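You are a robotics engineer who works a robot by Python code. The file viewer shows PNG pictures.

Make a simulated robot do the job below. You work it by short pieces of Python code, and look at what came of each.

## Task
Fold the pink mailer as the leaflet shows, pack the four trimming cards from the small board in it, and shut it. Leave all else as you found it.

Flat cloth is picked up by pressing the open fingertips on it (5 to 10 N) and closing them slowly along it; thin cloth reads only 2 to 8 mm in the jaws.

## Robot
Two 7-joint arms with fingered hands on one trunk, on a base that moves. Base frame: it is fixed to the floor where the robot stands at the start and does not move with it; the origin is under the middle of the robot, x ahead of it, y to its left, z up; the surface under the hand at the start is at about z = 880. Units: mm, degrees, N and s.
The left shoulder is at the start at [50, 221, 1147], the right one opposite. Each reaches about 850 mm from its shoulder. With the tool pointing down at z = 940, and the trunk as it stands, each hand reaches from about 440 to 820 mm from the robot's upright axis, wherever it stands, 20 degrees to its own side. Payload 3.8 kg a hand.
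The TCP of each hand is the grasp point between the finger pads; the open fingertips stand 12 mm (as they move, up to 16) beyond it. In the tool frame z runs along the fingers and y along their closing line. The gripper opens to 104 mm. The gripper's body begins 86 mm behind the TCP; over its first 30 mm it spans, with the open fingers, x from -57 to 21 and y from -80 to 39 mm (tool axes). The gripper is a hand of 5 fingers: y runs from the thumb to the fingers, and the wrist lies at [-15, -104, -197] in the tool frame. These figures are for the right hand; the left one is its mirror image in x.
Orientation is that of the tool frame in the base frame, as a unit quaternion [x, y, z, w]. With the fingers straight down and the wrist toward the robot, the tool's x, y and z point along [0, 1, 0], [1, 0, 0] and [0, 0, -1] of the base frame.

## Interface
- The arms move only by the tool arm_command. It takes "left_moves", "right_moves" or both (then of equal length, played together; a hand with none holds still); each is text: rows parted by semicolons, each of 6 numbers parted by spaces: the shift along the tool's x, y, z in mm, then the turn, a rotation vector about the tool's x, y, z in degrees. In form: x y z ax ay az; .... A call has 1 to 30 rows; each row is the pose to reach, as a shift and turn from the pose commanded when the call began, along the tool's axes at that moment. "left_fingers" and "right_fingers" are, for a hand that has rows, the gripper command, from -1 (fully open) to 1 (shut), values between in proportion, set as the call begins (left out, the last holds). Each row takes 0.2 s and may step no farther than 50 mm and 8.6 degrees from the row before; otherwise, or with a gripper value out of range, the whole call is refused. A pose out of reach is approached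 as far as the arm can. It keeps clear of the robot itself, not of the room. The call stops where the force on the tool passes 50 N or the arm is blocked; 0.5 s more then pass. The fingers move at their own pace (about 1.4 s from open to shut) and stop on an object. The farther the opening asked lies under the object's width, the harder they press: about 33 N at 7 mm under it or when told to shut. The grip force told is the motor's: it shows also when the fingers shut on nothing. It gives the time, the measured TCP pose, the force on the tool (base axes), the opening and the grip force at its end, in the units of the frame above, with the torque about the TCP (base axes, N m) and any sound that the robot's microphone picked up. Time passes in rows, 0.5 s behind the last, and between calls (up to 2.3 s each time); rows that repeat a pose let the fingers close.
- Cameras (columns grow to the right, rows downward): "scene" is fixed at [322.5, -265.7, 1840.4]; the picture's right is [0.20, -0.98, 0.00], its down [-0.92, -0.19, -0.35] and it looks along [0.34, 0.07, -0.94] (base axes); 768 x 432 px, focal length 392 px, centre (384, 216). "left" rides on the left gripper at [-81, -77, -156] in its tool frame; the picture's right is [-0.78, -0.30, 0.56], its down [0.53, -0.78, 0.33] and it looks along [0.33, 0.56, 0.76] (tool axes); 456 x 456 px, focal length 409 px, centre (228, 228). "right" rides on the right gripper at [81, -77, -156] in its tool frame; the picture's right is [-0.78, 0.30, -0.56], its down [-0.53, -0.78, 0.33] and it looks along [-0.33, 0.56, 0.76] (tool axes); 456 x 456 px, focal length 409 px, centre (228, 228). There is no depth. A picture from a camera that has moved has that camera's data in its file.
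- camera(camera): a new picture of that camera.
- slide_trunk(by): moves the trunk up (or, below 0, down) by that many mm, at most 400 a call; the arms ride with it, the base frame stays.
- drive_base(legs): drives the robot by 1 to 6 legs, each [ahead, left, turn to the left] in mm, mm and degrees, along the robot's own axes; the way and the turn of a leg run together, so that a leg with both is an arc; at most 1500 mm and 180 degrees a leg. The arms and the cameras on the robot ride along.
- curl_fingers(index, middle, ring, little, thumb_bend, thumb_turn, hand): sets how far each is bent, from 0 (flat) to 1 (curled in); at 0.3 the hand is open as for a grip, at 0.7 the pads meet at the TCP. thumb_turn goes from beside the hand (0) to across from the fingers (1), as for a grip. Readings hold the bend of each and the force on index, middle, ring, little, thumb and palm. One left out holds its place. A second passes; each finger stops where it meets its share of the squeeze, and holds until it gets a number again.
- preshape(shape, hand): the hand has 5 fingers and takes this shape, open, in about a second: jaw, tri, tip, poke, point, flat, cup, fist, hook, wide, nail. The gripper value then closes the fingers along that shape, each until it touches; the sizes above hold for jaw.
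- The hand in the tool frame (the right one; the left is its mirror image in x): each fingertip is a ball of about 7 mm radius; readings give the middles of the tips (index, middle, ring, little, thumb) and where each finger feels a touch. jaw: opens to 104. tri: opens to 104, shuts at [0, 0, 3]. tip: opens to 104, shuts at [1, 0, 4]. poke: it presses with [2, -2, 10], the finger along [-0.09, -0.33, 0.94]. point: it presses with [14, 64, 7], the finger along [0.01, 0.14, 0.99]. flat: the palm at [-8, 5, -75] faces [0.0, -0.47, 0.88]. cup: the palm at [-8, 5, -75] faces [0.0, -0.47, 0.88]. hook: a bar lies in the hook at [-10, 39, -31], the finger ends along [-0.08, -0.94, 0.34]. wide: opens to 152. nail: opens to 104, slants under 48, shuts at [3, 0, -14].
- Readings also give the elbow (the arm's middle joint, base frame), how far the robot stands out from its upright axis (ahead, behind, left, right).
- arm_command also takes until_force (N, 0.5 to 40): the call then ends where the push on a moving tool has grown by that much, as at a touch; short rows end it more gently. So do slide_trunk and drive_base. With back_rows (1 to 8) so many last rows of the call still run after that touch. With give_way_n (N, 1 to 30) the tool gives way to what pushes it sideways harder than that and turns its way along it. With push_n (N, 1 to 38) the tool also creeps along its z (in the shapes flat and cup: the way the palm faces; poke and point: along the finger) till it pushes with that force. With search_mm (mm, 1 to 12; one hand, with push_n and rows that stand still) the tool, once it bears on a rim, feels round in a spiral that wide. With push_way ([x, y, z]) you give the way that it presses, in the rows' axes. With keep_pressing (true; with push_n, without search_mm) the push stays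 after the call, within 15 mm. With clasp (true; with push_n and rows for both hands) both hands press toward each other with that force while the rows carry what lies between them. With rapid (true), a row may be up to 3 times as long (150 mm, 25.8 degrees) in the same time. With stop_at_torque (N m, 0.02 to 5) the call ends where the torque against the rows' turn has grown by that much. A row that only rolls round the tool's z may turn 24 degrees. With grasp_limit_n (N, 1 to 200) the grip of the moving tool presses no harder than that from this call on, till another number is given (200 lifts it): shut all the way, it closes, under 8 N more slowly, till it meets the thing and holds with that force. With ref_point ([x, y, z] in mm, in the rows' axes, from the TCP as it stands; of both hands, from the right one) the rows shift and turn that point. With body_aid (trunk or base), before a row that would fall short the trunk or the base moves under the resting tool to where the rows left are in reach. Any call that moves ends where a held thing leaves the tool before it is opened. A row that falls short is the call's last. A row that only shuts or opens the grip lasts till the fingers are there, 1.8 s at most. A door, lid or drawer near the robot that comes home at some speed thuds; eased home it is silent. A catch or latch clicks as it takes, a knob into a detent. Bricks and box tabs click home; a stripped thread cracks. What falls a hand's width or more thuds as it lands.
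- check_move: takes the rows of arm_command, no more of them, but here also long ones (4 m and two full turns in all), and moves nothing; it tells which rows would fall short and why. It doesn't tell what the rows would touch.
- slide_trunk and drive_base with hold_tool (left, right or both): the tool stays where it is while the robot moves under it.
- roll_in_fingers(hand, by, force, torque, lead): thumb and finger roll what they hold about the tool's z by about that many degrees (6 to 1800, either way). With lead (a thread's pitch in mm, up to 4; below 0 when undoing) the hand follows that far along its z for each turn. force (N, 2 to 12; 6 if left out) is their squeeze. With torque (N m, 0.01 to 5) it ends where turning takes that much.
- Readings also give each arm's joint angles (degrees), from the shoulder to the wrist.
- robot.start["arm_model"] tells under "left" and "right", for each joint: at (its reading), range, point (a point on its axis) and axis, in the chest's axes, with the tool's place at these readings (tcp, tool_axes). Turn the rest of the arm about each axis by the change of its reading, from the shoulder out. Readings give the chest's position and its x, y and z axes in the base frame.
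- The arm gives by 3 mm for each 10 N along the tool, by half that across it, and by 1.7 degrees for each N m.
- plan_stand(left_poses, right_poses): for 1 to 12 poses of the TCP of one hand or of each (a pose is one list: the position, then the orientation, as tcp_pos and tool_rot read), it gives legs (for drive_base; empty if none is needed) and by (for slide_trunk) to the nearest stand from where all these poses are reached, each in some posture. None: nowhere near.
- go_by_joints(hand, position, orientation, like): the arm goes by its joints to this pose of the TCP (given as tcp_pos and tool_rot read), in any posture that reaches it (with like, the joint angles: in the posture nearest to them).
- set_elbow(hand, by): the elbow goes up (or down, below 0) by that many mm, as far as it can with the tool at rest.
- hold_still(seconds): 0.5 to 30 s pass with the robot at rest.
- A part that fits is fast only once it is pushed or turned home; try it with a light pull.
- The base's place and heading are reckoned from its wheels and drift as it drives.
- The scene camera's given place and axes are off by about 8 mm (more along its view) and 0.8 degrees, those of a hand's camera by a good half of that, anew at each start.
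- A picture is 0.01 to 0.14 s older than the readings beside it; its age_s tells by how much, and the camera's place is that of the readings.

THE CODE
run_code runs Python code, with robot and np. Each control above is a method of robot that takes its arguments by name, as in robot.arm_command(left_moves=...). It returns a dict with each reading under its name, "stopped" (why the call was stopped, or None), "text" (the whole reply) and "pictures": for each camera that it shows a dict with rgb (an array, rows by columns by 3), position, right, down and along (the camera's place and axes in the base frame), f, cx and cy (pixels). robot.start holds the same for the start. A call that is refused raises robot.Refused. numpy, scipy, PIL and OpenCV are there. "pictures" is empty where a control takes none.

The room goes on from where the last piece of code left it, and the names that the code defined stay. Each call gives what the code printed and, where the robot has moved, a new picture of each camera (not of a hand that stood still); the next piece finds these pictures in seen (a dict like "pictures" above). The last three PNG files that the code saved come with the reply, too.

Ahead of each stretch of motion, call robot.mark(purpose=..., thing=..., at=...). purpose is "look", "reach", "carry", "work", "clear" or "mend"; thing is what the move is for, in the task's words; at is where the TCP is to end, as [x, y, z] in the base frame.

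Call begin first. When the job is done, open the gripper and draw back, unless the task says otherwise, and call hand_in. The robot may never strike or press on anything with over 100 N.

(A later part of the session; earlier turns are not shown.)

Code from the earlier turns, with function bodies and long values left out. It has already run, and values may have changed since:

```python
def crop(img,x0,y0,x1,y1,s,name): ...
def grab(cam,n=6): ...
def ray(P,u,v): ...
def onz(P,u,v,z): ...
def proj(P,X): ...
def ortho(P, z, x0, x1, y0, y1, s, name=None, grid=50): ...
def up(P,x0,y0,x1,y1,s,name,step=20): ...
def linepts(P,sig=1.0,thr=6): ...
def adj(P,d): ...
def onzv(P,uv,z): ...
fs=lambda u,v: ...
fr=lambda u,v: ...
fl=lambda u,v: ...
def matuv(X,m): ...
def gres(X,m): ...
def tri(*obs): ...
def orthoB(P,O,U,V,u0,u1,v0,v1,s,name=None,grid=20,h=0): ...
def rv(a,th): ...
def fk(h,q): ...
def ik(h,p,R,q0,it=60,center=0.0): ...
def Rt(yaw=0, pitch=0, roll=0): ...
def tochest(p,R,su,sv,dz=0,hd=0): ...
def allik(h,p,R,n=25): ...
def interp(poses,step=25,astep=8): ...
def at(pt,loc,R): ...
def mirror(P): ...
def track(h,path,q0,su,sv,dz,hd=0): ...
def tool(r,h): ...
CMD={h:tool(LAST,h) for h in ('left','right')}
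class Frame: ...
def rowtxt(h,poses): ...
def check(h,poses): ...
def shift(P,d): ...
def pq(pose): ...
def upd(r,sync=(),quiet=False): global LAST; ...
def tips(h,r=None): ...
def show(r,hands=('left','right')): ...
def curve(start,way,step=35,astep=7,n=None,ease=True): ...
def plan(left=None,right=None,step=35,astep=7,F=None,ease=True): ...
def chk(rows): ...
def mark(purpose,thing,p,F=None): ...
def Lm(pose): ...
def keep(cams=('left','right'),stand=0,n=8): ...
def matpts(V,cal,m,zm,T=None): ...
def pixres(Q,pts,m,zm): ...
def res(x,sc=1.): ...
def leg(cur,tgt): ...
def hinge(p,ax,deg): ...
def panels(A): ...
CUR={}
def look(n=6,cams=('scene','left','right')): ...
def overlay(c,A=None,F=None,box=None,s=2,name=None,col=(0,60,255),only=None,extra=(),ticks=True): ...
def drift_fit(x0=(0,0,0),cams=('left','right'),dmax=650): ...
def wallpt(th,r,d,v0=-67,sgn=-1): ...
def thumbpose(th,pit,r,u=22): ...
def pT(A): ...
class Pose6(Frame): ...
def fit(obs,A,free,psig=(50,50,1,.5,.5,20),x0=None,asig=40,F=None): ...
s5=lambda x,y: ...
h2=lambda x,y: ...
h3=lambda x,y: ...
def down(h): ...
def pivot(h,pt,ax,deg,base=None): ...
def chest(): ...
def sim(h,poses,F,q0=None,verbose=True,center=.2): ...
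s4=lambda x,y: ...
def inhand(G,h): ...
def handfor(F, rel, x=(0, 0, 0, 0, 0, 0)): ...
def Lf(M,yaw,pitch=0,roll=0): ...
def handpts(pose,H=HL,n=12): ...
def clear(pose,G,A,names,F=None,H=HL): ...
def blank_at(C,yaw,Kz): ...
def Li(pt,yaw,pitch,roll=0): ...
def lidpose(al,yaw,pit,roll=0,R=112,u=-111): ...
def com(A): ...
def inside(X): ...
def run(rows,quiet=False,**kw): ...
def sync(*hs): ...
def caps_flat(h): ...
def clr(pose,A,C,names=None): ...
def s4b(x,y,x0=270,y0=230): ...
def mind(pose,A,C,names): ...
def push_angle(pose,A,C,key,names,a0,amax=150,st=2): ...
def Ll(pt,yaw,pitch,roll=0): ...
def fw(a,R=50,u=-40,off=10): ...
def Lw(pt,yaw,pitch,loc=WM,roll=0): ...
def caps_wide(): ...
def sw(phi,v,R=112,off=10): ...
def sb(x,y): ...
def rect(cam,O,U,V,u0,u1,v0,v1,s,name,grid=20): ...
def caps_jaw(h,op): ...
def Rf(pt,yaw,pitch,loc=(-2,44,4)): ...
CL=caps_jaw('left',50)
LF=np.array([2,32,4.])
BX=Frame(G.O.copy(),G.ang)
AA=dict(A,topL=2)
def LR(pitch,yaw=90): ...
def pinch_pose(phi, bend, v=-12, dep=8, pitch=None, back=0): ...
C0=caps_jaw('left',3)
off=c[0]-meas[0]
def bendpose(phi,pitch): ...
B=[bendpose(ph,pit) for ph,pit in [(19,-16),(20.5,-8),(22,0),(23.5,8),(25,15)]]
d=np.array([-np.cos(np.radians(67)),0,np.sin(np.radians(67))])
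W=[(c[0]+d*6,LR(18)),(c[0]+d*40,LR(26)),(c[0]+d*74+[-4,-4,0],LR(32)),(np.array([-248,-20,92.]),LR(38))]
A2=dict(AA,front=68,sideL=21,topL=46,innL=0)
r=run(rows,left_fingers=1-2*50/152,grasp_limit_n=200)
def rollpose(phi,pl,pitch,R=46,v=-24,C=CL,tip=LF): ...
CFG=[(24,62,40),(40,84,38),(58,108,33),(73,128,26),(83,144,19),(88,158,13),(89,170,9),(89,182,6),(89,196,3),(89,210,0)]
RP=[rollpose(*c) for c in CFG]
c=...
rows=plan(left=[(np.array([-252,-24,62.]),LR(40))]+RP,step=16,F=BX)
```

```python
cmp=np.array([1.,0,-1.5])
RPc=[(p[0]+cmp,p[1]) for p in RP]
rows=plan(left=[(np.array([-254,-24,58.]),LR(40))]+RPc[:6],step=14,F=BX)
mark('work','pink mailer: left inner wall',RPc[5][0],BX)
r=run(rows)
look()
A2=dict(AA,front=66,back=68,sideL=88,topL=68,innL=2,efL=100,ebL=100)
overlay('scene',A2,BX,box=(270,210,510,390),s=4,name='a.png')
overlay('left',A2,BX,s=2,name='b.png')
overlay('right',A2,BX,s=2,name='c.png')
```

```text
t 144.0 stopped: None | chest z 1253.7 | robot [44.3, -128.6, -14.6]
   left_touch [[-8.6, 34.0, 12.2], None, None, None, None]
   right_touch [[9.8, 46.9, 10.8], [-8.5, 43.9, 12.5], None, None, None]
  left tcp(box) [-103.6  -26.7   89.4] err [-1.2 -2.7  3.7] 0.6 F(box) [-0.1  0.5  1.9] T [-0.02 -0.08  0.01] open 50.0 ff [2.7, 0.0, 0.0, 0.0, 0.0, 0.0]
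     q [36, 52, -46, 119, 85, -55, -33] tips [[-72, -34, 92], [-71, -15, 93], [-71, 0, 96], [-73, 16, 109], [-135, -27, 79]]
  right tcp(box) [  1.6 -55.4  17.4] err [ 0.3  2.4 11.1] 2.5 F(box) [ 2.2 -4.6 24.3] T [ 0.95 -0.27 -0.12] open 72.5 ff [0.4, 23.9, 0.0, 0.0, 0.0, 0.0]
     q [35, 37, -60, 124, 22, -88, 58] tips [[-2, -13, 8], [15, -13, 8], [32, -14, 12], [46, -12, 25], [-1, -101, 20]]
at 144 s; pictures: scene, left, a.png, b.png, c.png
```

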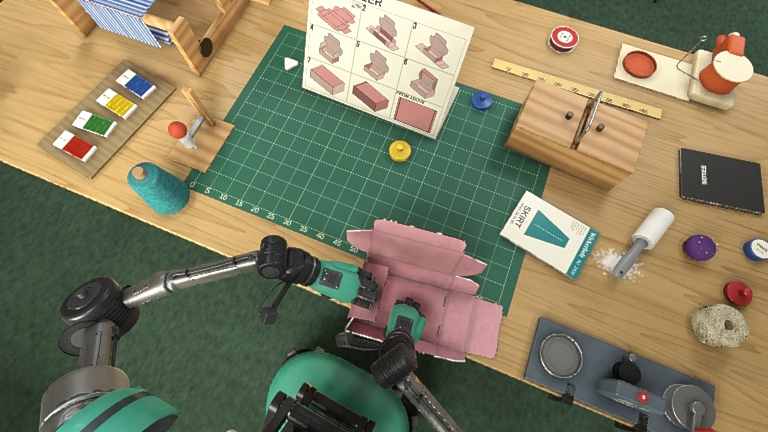

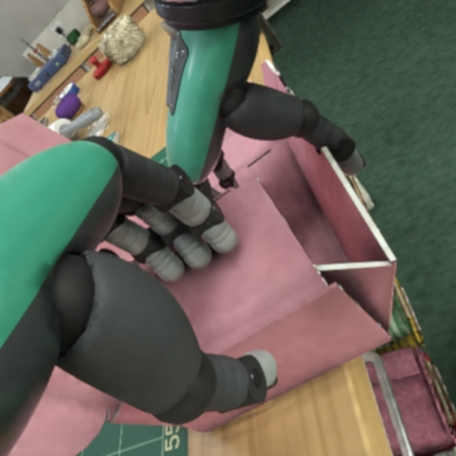

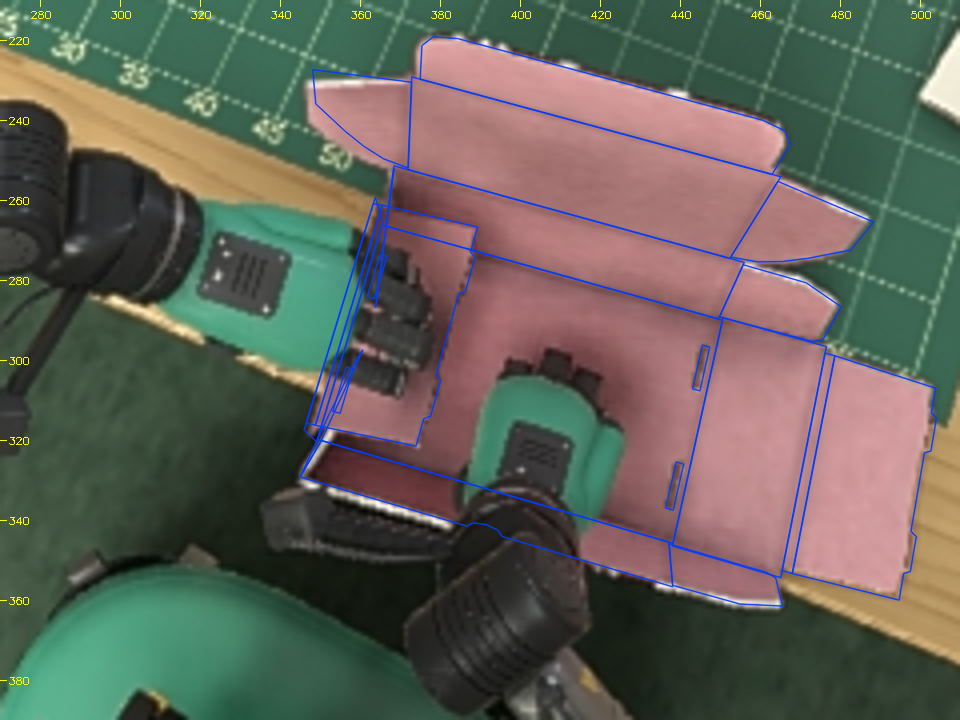

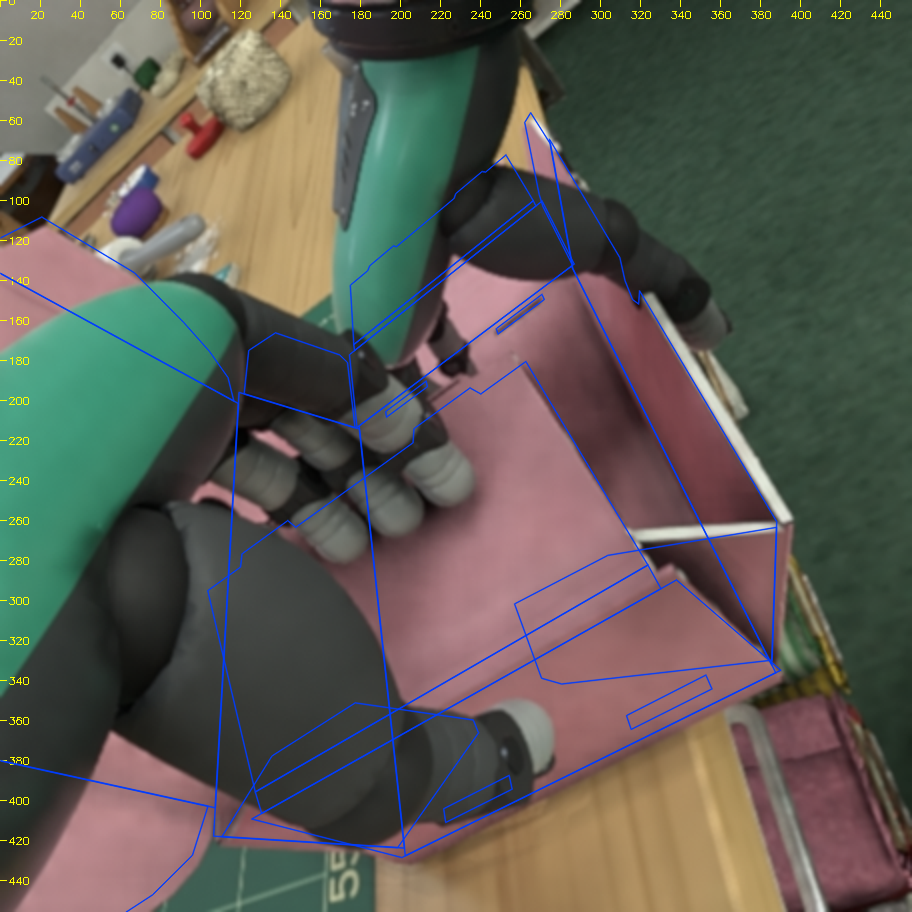

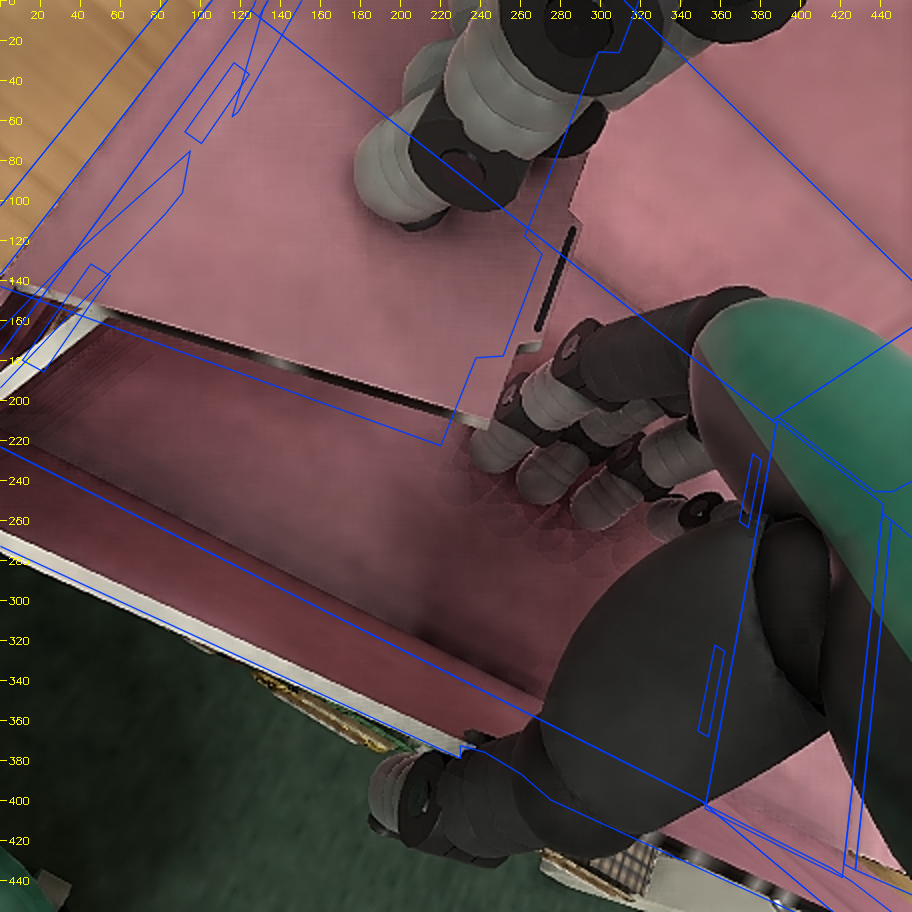

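```python
W=[(RPc[6][0]+[-3,0,-1],RPc[6][1]),(RPc[7][0]+[-4,0,1],RPc[7][1])]
rows=plan(left=W,step=4,F=BX); print(len(rows['left']))
mark('work','pink mailer: left inner wall',W[-1][0],BX)
r=run(rows,until_force=12)
look()
A2=dict(AA,front=68,back=70,sideL=88,topL=82,innL=5,efL=108,ebL=105)
overlay('scene',A2,BX,box=(270,210,510,390),s=4,name='a.png')
overlay('left',A2,BX,s=2,name='b.png')
overlay('right',A2,BX,s=2,name='c.png')
```

```text
5
t 145.6 stopped: None | chest z 1253.7 | robot [44.3, -128.6, -14.6]
   left_touch [[-9.9, 36.5, 12.6], [8.3, 31.2, 12.0], None, None, None]
   right_touch [None, [-8.0, 43.5, 12.0], None, None, None]
  left tcp(box) [-98.2 -27.4  81.5] err [-0.1 -3.4  9. ] 1.3 F(box) [0.7 0.  9.3] T [ 0.   -0.36  0.01] open 50.9 ff [4.2, 4.8, 0.1, 0.0, 0.0, 0.0]
     q [40, 48, -50, 118, 78, -61, -28] tips [[-64, -34, 81], [-66, -17, 81], [-65, -1, 84], [-66, 15, 98], [-131, -28, 75]]
  right tcp(box) [  1.3 -55.7  17.5] err [-0.   2.  11.2] 2.5 F(box) [ 0.4 -3.6 23.5] T [ 0.92 -0.22 -0.08] open 72.4 ff [0.0, 23.4, 0.1, 0.0, 0.0, 0.0]
     q [35, 37, -60, 124, 22, -88, 58] tips [[-3, -13, 8], [15, -13, 8], [31, -14, 12], [45, -12, 25], [-1, -101, 20]]
at 146 s; pictures: scene, left, a.png, b.png, c.png
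```

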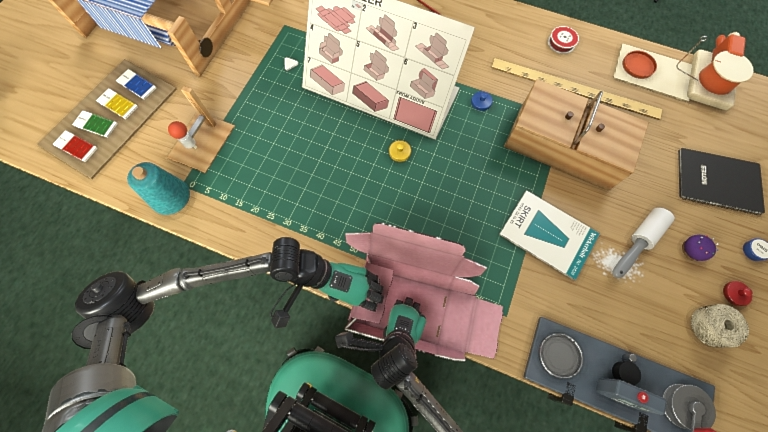

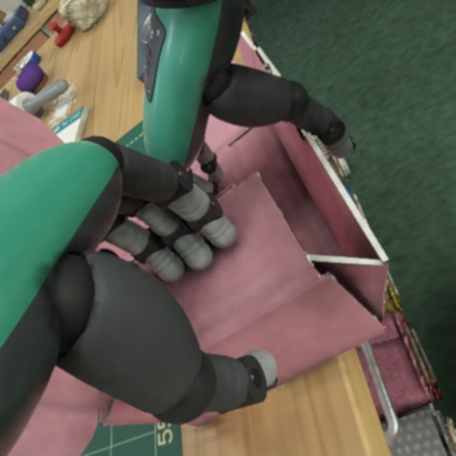

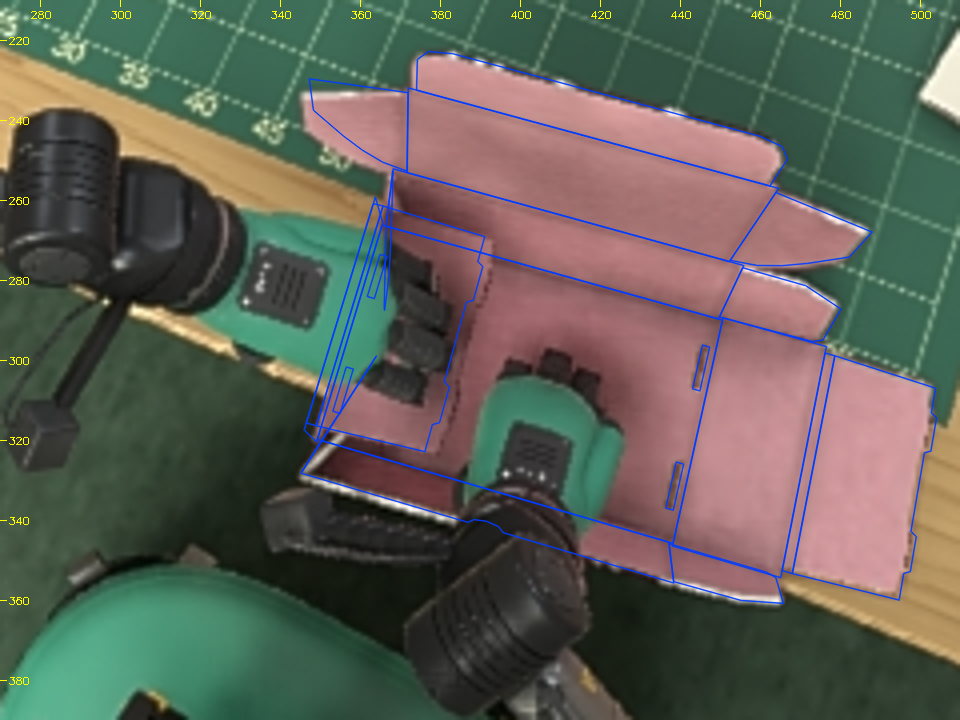

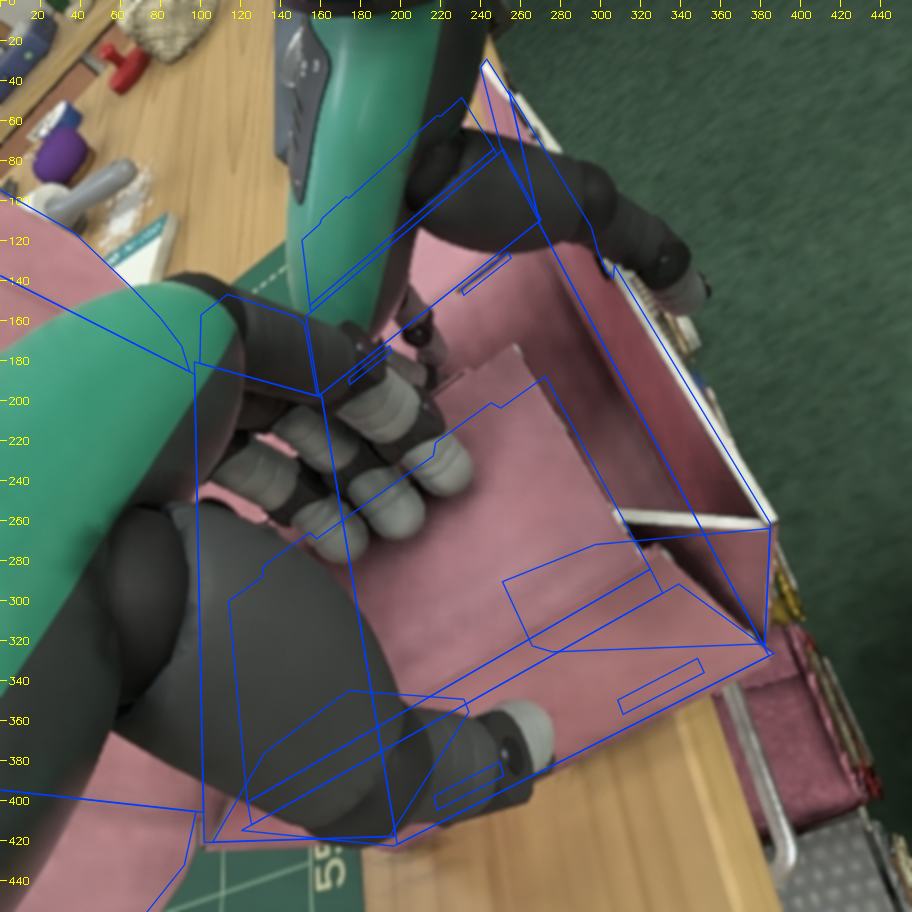

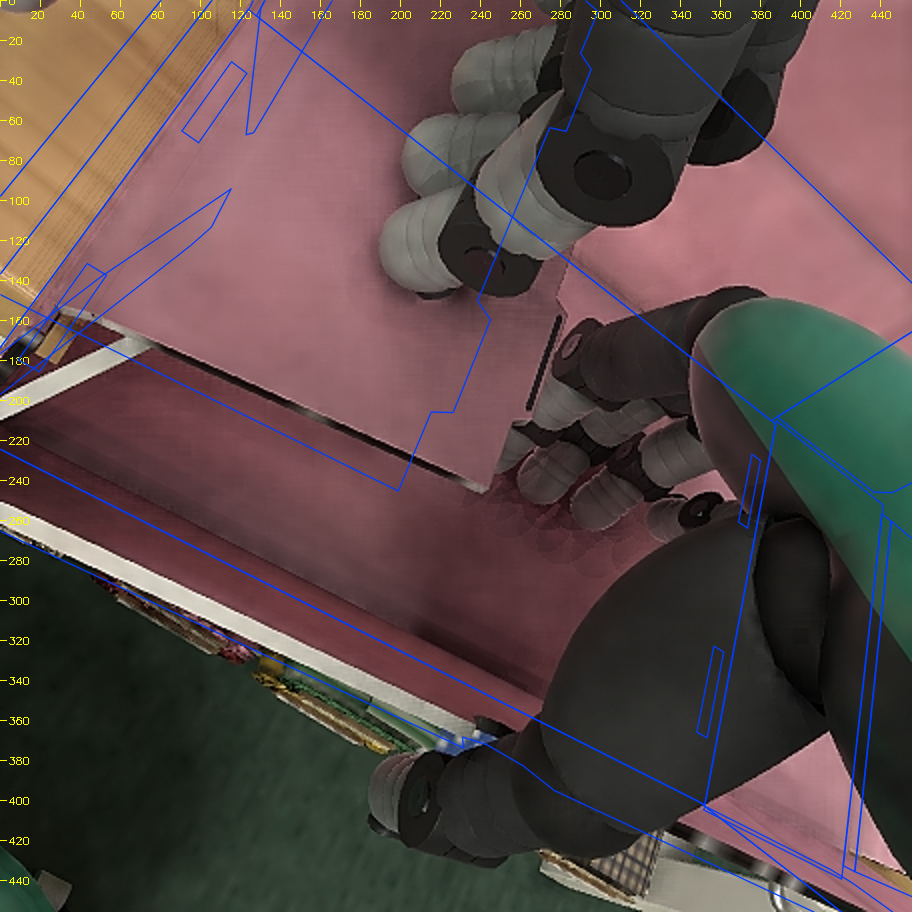

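```python
c=BX.invp(CMD['left'])
W=[(c[0]+[-4,0,-2],LR(5.5)),(c[0]+[-6.5,0,-6],LR(5)),(c[0]+[-7.5,0,-11],LR(4.5))]
rows={'left':[BX.w(w) for w in W]}
mark('work','pink mailer: left inner wall',W[-1][0],BX)
r=run(rows,until_force=12)
look()
A2=dict(AA,front=71,back=72,sideL=89,topL=60,innL=35,efL=105,ebL=105)
overlay('scene',A2,BX,box=(270,210,510,390),s=4,name='a.png')
overlay('left',A2,BX,s=2,name='b.png')
overlay('right',A2,BX,s=2,name='c.png')
```

```text
t 146.9 stopped: stopped in row 3 (left hand): the force on the tool changed by as much as was asked; the commanded pose now lies on the row's line, as far along as the tool got | chest z 1254.0 | robot [44.5, -128.5, -14.6]
   left_touch [[-10.2, 32.3, 12.0], None, None, None, None]
   right_touch [None, [-7.3, 53.6, 12.7], None, None, None]
  left tcp(box) [-102.2  -25.1   79.4] err [0. 0. 0.] 0.0 F(box) [-0.3 -0.7  5.1] T [-0.06 -0.13 -0.03] open 47.3 ff [4.0, 0.0, 0.0, 0.1, 0.1, 0.0]
     q [40, 48, -50, 118, 79, -62, -28] tips [[-71, -31, 78], [-73, -14, 79], [-69, 2, 82], [-69, 18, 96], [-135, -25, 73]]
  right tcp(box) [ -0.  -53.6  20.4] err [-1.3  4.1 14.1] 3.5 F(box) [-0.2 -1.4  6.1] T [ 0.27 -0.07 -0.01] open 78.2 ff [0.0, 6.0, 0.0, 0.0, 0.0, 0.0]
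     q [35, 37, -60, 125, 22, -88, 58] tips [[-4, -11, 12], [14, -4, 10], [30, -12, 16], [44, -10, 29], [-3, -99, 22]]
at 147 s; pictures: scene, right, left, a.png, b.png, c.png
```

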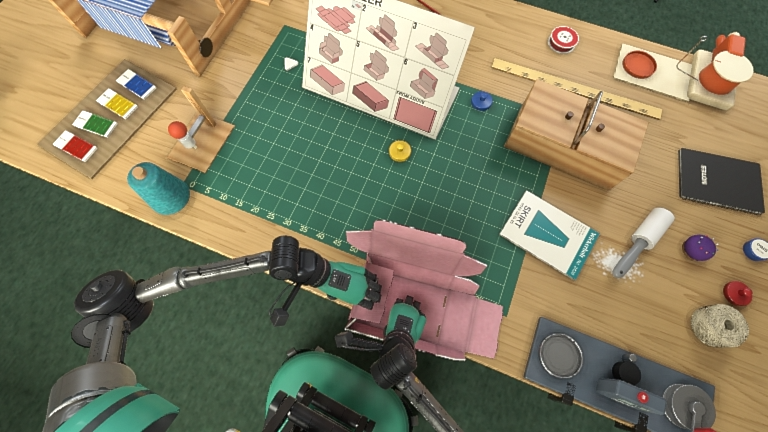

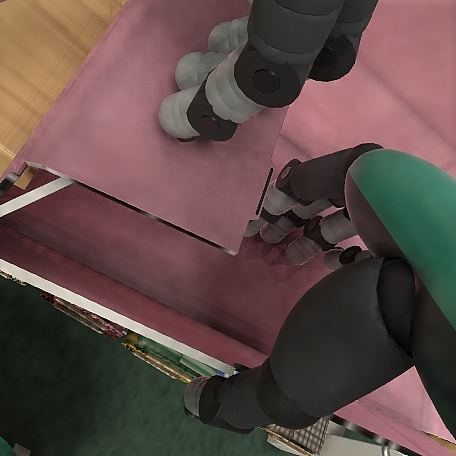

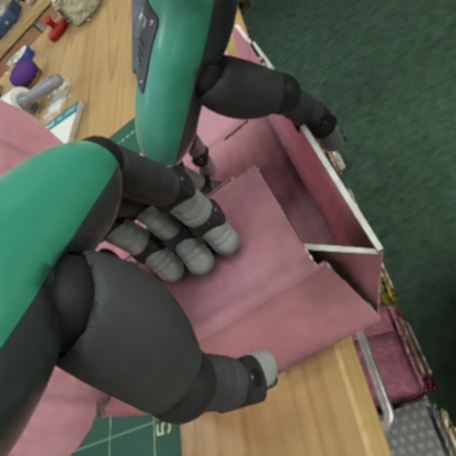

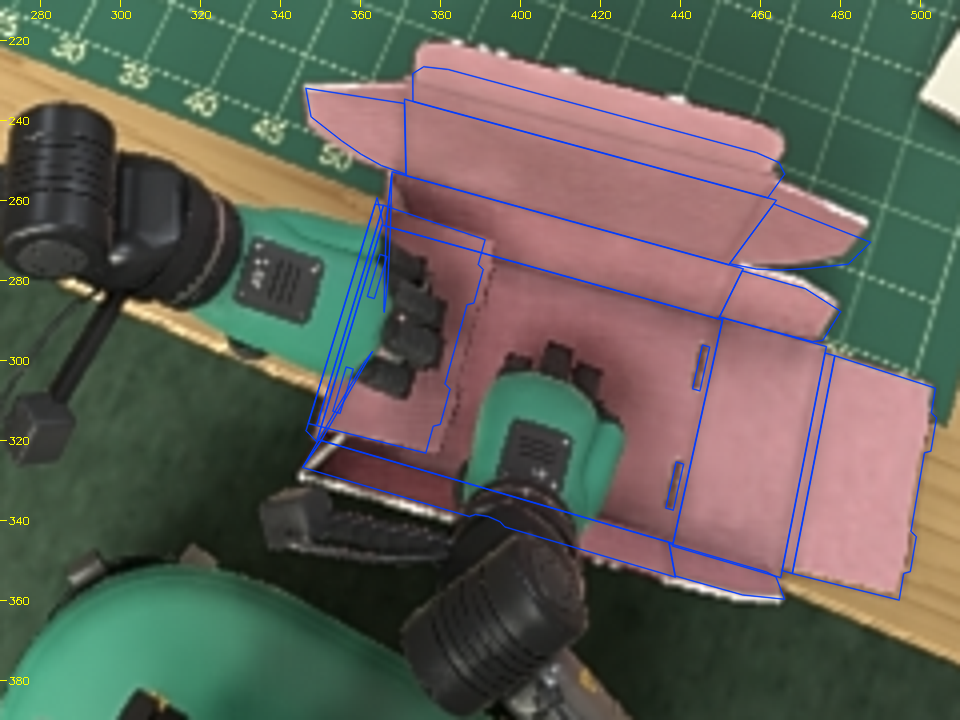

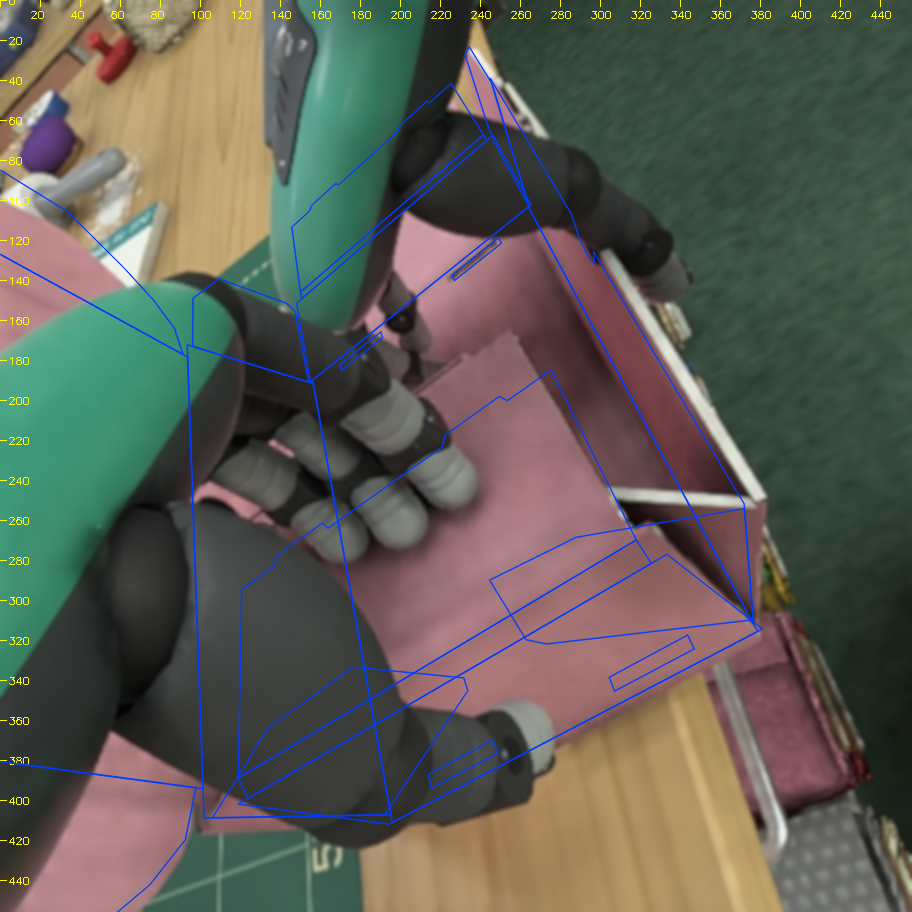

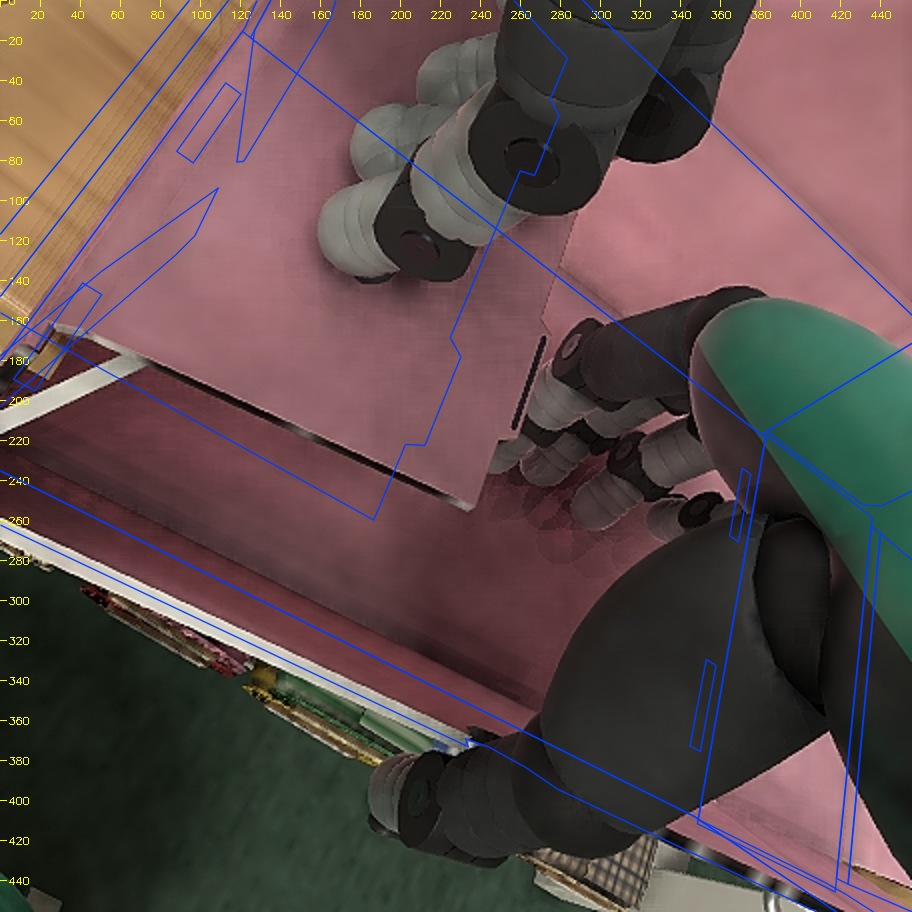

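```python
sync('right')
c=BX.invp(CMD['left']); print(c[0], (c[0]+c[1]@[2,30,4]).round(1))
Rl=LR(12); tgt=(np.array([-78,-27,90.5+1.5])-Rl@np.array([2,30,4.]),Rl)
rl=list(curve(CMD['left'],[BX.w(tgt)],n=3))
A3=dict(AA,front=68,back=69.5,lid=15,sideL=90,topL=68,innL=0,efL=105,ebL=105)
T=pT(A3); print('tuck top',(T['tuck']@[40,318,0,1])[:3].round())
FR=(-2,59,4)
WR=[Rf((14,-10,60),0,-8,(-2,44,4)),Rf((30,20,170),0,10,FR),Rf((38,70,262),0,30,FR),Rf((40,118,268),0,36,FR),Rf((40,126,236),0,36,FR)]
rr=list(curve(CMD['right'],[BX.w(w) for w in WR],step=36))
CR=caps_jaw('right',104)
for p in rr:
    p=BX.invp(p); print((p[0]+p[1]@FR).round(),clr(p,A3,CR,['front','back','lid','tuck','innL']))
sim('right',WR+[Rf((40,30,222),0,36,FR)],BX)
rows={'left':rl+[rl[-1]]*len(rr),'right':[CMD['right']]*3+rr}
chk(rows)
```

```text
[-102.2   -25.08   79.4 ] [-71.9 -23.1  78.8]
tuck top [ 40. 107. 246.]
[ 8.  4. 26.] {'i': '32 innL@3.0', 'm': '49 innL@3.0', 'r': '59 back@1.0', 'l': '63 back@1.0', 't': '9 front@1.0', 'e': '37 front@0.0', 'p': '38 innL@0.0'}
[14.  5. 59.] {'i': '40 innL@1.8', 'm': '57 innL@1.8', 'r': '69 lid@1.0', 'l': '68 lid@1.0', 't': '20 front@0.0', 'e': '65 innL@0.0', 'p': '68 innL@0.0'}
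[21.  8. 97.] {'i': '50 innL@0.1', 'm': '66 innL@0.2', 'r': '71 lid@1.0', 'l': '71 lid@1.0', 't': '45 front@0.0', 'e': '93 innL@0.0', 'p': '101 innL@0.0'}
[ 26.  13. 133.] {'i': '66 innL@0.0', 'm': '71 lid@1.0', 'r': '72 lid@1.0', 'l': '74 lid@1.0', 't': '65 front@0.0', 'e': '116 innL@0.0', 'p': '131 innL@0.0'}
[ 30.  19. 167.] {'i': '71 lid@1.0', 'm': '71 lid@1.0', 'r': '72 lid@1.0', 'l': '76 lid@0.0', 't': '83 front@0.0', 'e': '136 innL@0.0', 'p': '141 tuck@1.0'}
[ 33.  29. 203.] {'i': '66 tuck@0.0', 'm': '66 tuck@0.0', 'r': '67 tuck@0.0', 'l': '71 tuck@0.0', 't': '106 innL@0.0', 'e': '158 innL@0.0', 'p': '144 tuck@0.0'}
[ 36.  45. 238.] {'i': '54 tuck@0.0', 'm': '54 tuck@0.0', 'r': '55 tuck@0.0', 'l': '61 tuck@0.0', 't': '120 innL@0.0', 'e': '166 tuck@0.4', 'p': '145 tuck@0.0'}
[ 38.  68. 262.] {'i': '35 tuck@0.0', 'm': '35 tuck@0.0', 'r': '37 tuck@0.0', 'l': '49 tuck@0.0', 't': '129 innL@0.0', 'e': '147 tuck@0.0', 'p': '136 tuck@0.0'}
[ 40. 101. 267.] {'i': '14 tuck@0.0', 'm': '14 tuck@0.0', 'r': '19 tuck@0.0', 'l': '33 tuck@0.0', 't': '92 tuck@0.0', 'e': '115 tuck@0.0', 'p': '110 tuck@0.9'}
[ 40. 124. 253.] {'i': '9 tuck@0.0', 'm': '9 tuck@0.0', 'r': '10 tuck@0.0', 'l': '18 tuck@0.0', 't': '66 lid@0.0', 'e': '89 tuck@0.0', 'p': '82 tuck@0.0'}
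[ 40. 126. 236.] {'i': '4 tuck@0.8', 'm': '4 tuck@0.8', 'r': '4 tuck@0.6', 'l': '3 tuck@0.0', 't': '62 lid@0.0', 'e': '86 tuck@0.0', 'p': '73 tuck@0.0'}
  e0 m16 [47, 43, -62, 128, 35, -90, 59] reach 326 elbow [ 300. -301.  215.]
  e0 m3 [60, 53, -66, 141, 32, -85, 68] reach 266 elbow [ 338. -308.  275.]
  e0 m3 [65, 55, -66, 141, 17, -77, 71] reach 267 elbow [ 344. -309.  291.]
  e0 m12 [62, 51, -67, 132, 8, -70, 71] reach 307 elbow [ 332. -297.  277.]
  e0 m15 [58, 50, -68, 129, 3, -67, 72] reach 320 elbow [ 328. -301.  261.]
  e31 m2 [61, 57, -80, 142, -4, -75, 81] reach 260 elbow [ 347. -324.  279.]
14 rows: every row is in reach
at 147 s; pictures: scene
```

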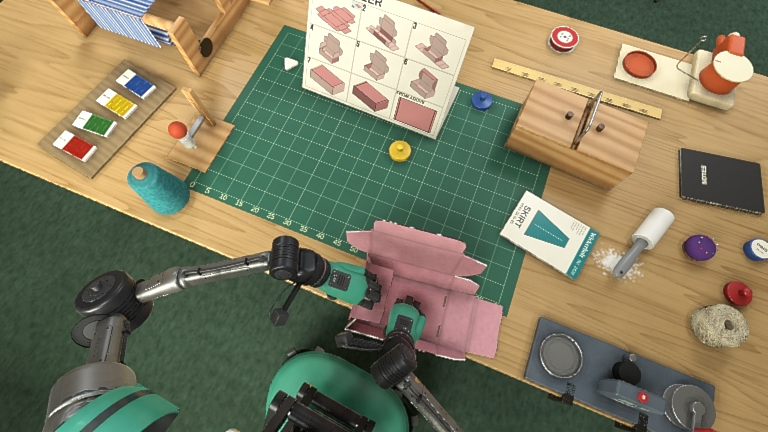

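```python
FR=(6,44,4); CR=caps_jaw('right',74)
WR=[Rf((4,-4,56),2,-10,FR),Rf((22,28,140),16,-5,FR),Rf((30,66,240),30,2,FR),Rf((30,104,268),33,5,FR),Rf((30,126,258),33,5,FR),Rf((30,126,230),33,5,FR)]
PULL=[Rf((30,95,230),33,4,FR),Rf((30,60,226),33,2,FR),Rf((30,30,219),33,0,FR)]
rr=list(curve(CMD['right'],[BX.w(w) for w in WR],step=36))
for p in rr:
    p=BX.invp(p); print((p[0]+p[1]@FR).round(),clr(p,A3,CR,['front','back','lid','tuck','innL']))
sim('right',WR+PULL,BX)
rp=list(curve(rr[-1],[BX.w(w) for w in PULL],step=18))
rows={'left':rl+[rl[-1]]*(len(rr)+len(rp)),'right':[CMD['right']]*3+rr+rp}
chk(rows)
```

```text
[-1. -9. 27.] {'i': '32 innL@3.0', 'm': '49 innL@3.0', 'r': '59 front@0.0', 'l': '67 front@0.0', 't': '-1 front@0.5', 'e': '36 front@0.0', 'p': '38 innL@0.0'}
[ 5. -3. 59.] {'i': '36 innL@2.0', 'm': '54 innL@2.0', 'r': '66 lid@2.0', 'l': '64 lid@2.0', 't': '10 front@0.0', 'e': '62 innL@0.0', 'p': '67 innL@0.0'}
[12.  7. 91.] {'i': '46 innL@1.0', 'm': '58 lid@2.0', 'r': '56 lid@2.0', 'l': '54 lid@2.0', 't': '41 front@0.0', 'e': '91 innL@0.0', 'p': '96 lid@1.0'}
[ 19.  21. 122.] {'i': '52 lid@2.0', 'm': '48 lid@2.0', 'r': '44 lid@2.0', 'l': '41 lid@2.0', 't': '73 front@0.0', 'e': '121 innL@0.0', 'p': '85 tuck@1.0'}
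[ 24.  33. 155.] {'i': '45 lid@2.0', 'm': '39 lid@2.0', 'r': '34 tuck@2.0', 'l': '29 tuck@2.0', 't': '105 front@0.0', 'e': '117 tuck@1.0', 'p': '74 tuck@1.0'}
[ 27.  43. 189.] {'i': '40 tuck@2.0', 'm': '33 tuck@2.0', 'r': '26 tuck@2.0', 'l': '21 tuck@2.0', 't': '129 lid@0.0', 'e': '113 tuck@1.0', 'p': '73 tuck@1.0'}
[ 29.  56. 222.] {'i': '32 tuck@1.0', 'm': '25 tuck@1.0', 'r': '17 tuck@1.4', 'l': '13 tuck@1.0', 't': '117 tuck@0.0', 'e': '113 tuck@0.0', 'p': '82 tuck@1.0'}
[ 30.  75. 251.] {'i': '22 tuck@0.8', 'm': '15 tuck@0.5', 'r': '9 tuck@0.0', 'l': '17 tuck@0.0', 't': '96 tuck@0.0', 'e': '108 tuck@0.0', 'p': '94 tuck@1.0'}
[ 30. 105. 268.] {'i': '15 tuck@0.0', 'm': '16 tuck@0.0', 'r': '23 tuck@0.0', 'l': '39 tuck@0.0', 't': '67 tuck@0.0', 'e': '96 tuck@0.0', 'p': '101 tuck@0.9'}
[ 30. 126. 247.] {'i': '9 tuck@0.0', 'm': '18 tuck@0.0', 'r': '28 tuck@0.0', 'l': '40 tuck@0.0', 't': '44 tuck@0.0', 'e': '67 tuck@0.0', 'p': '78 tuck@0.6'}
[ 30. 126. 230.] {'i': '10 tuck@0.0', 'm': '19 tuck@0.0', 'r': '29 tuck@0.0', 'l': '36 tuck@0.0', 't': '42 tuck@0.0', 'e': '54 tuck@0.0', 'p': '60 tuck@0.6'}
  e0 m19 [49, 42, -63, 125, 38, -89, 56] reach 339 elbow [ 298. -294.  217.]
  e0 m20 [66, 51, -65, 124, 57, -78, 41] reach 345 elbow [ 333. -290.  289.]
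  e0 m29 [78, 52, -62, 115, 76, -71, 19] reach 385 elbow [ 341. -286.  334.]
  e0 m39 [82, 48, -63, 105, 80, -69, 11] reach 424 elbow [ 329. -266.  343.]
  e0 m44 [82, 45, -64, 100, 80, -67, 8] reach 443 elbow [ 320. -255.  341.]
  e0 m43 [79, 46, -66, 101, 78, -64, 8] reach 439 elbow [ 323. -260.  331.]
  e0 m36 [79, 51, -65, 108, 78, -66, 12] reach 412 elbow [ 335. -277.  333.]
  e0 m29 [79, 55, -66, 115, 79, -67, 15] reach 382 elbow [ 346. -294.  337.]
  e0 m23 [79, 58, -66, 121, 79, -69, 18] reach 358 elbow [ 354. -309.  340.]
21 rows: every row is in reach
at 147 s; pictures: scene
```

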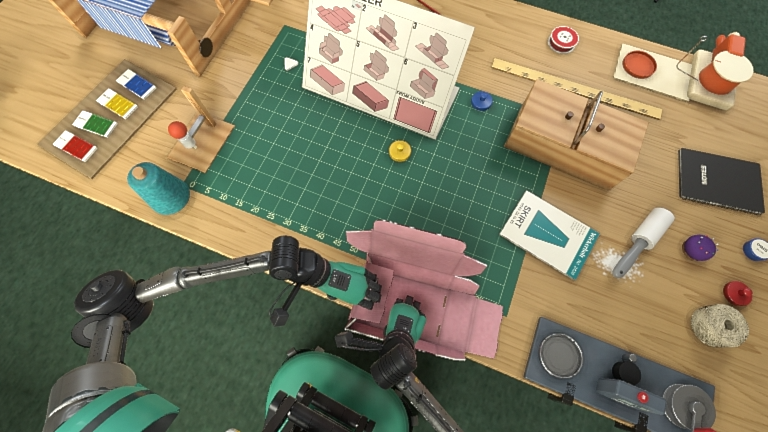

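```python
FR=(6,52,4); CR=caps_jaw('right',90)
WR=[Rf((2,-4,52),2,-10,FR),Rf((20,22,140),16,-5,FR),Rf((30,54,246),30,2,FR),Rf((30,100,274),33,5,FR),Rf((30,126,260),33,5,FR),Rf((30,126,229),33,5,FR)]
PULL=[Rf((30,95,229),33,4,FR),Rf((30,60,225),33,2,FR),Rf((30,30,218),33,0,FR)]
rr=list(curve(CMD['right'],[BX.w(w) for w in WR],step=36))
rp=list(curve(rr[-1],[BX.w(w) for w in PULL],step=17))
print([min(float(v.split()[0]) for v in clr(BX.invp(p),A3,CR,['front','back','lid','tuck','innL']).values()) for p in rr])
rows={'left':rl+[rl[-1]]*(len(rr)+len(rp)),'right':[CMD['right']]*3+rr+rp}
if chk(rows):
    mark('mend','pink mailer: stand back wall up',PULL[-1][0],BX)
    r=run(rows,right_fingers=1-2*90/104)
    look()
    A4=dict(A3,back=82,lid=26)
    overlay('scene',A4,BX,box=(270,210,510,390),s=4,name='a.png')
    overlay('left',A4,BX,s=2,name='b.png')
    overlay('right',A4,BX,s=2,name='c.png')
```

```text
[6.0, 15.0, 40.0, 52.0, 43.0, 36.0, 30.0, 26.0, 20.0, 19.0, 9.0, 10.0]
22 rows: every row is in reach
t 152.4 stopped: None | chest z 1254.6 | robot [44.3, -128.6, -14.6]
   left_touch [[-10.8, 34.0, 13.1], None, None, None, None]
   right_touch [[8.7, 49.3, 5.7], None, None, None, None]
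  left tcp(box) [-108.1  -28.2   89.3] err [ 0.1  0.8 -0.4] 1.3 F(box) [-0.5  1.   0.9] T [-0.02 -0.04  0.03] open 49.9 ff [2.1, 0.1, 0.0, 0.1, 0.0, 0.0]
     q [37, 52, -47, 120, 83, -58, -31] tips [[-75, -35, 91], [-76, -18, 92], [-76, -2, 94], [-76, 15, 108], [-140, -28, 81]]
  right tcp(box) [ 65.1  -5.6 216.7] err [ 1.7  4.7 -5.3] 1.3 F(box) [0.3 0.6 1.3] T [ 0.02  0.01 -0.01] open 89.7 ff [0.8, 0.0, 0.0, 0.1, 0.0, 0.1]
     q [52, 46, -36, 121, 68, -86, 12] tips [[31, 36, 213], [46, 44, 212], [59, 54, 215], [73, 62, 231], [94, -50, 214]]
at 152 s; pictures: scene, right, left, a.png, b.png, c.png
```

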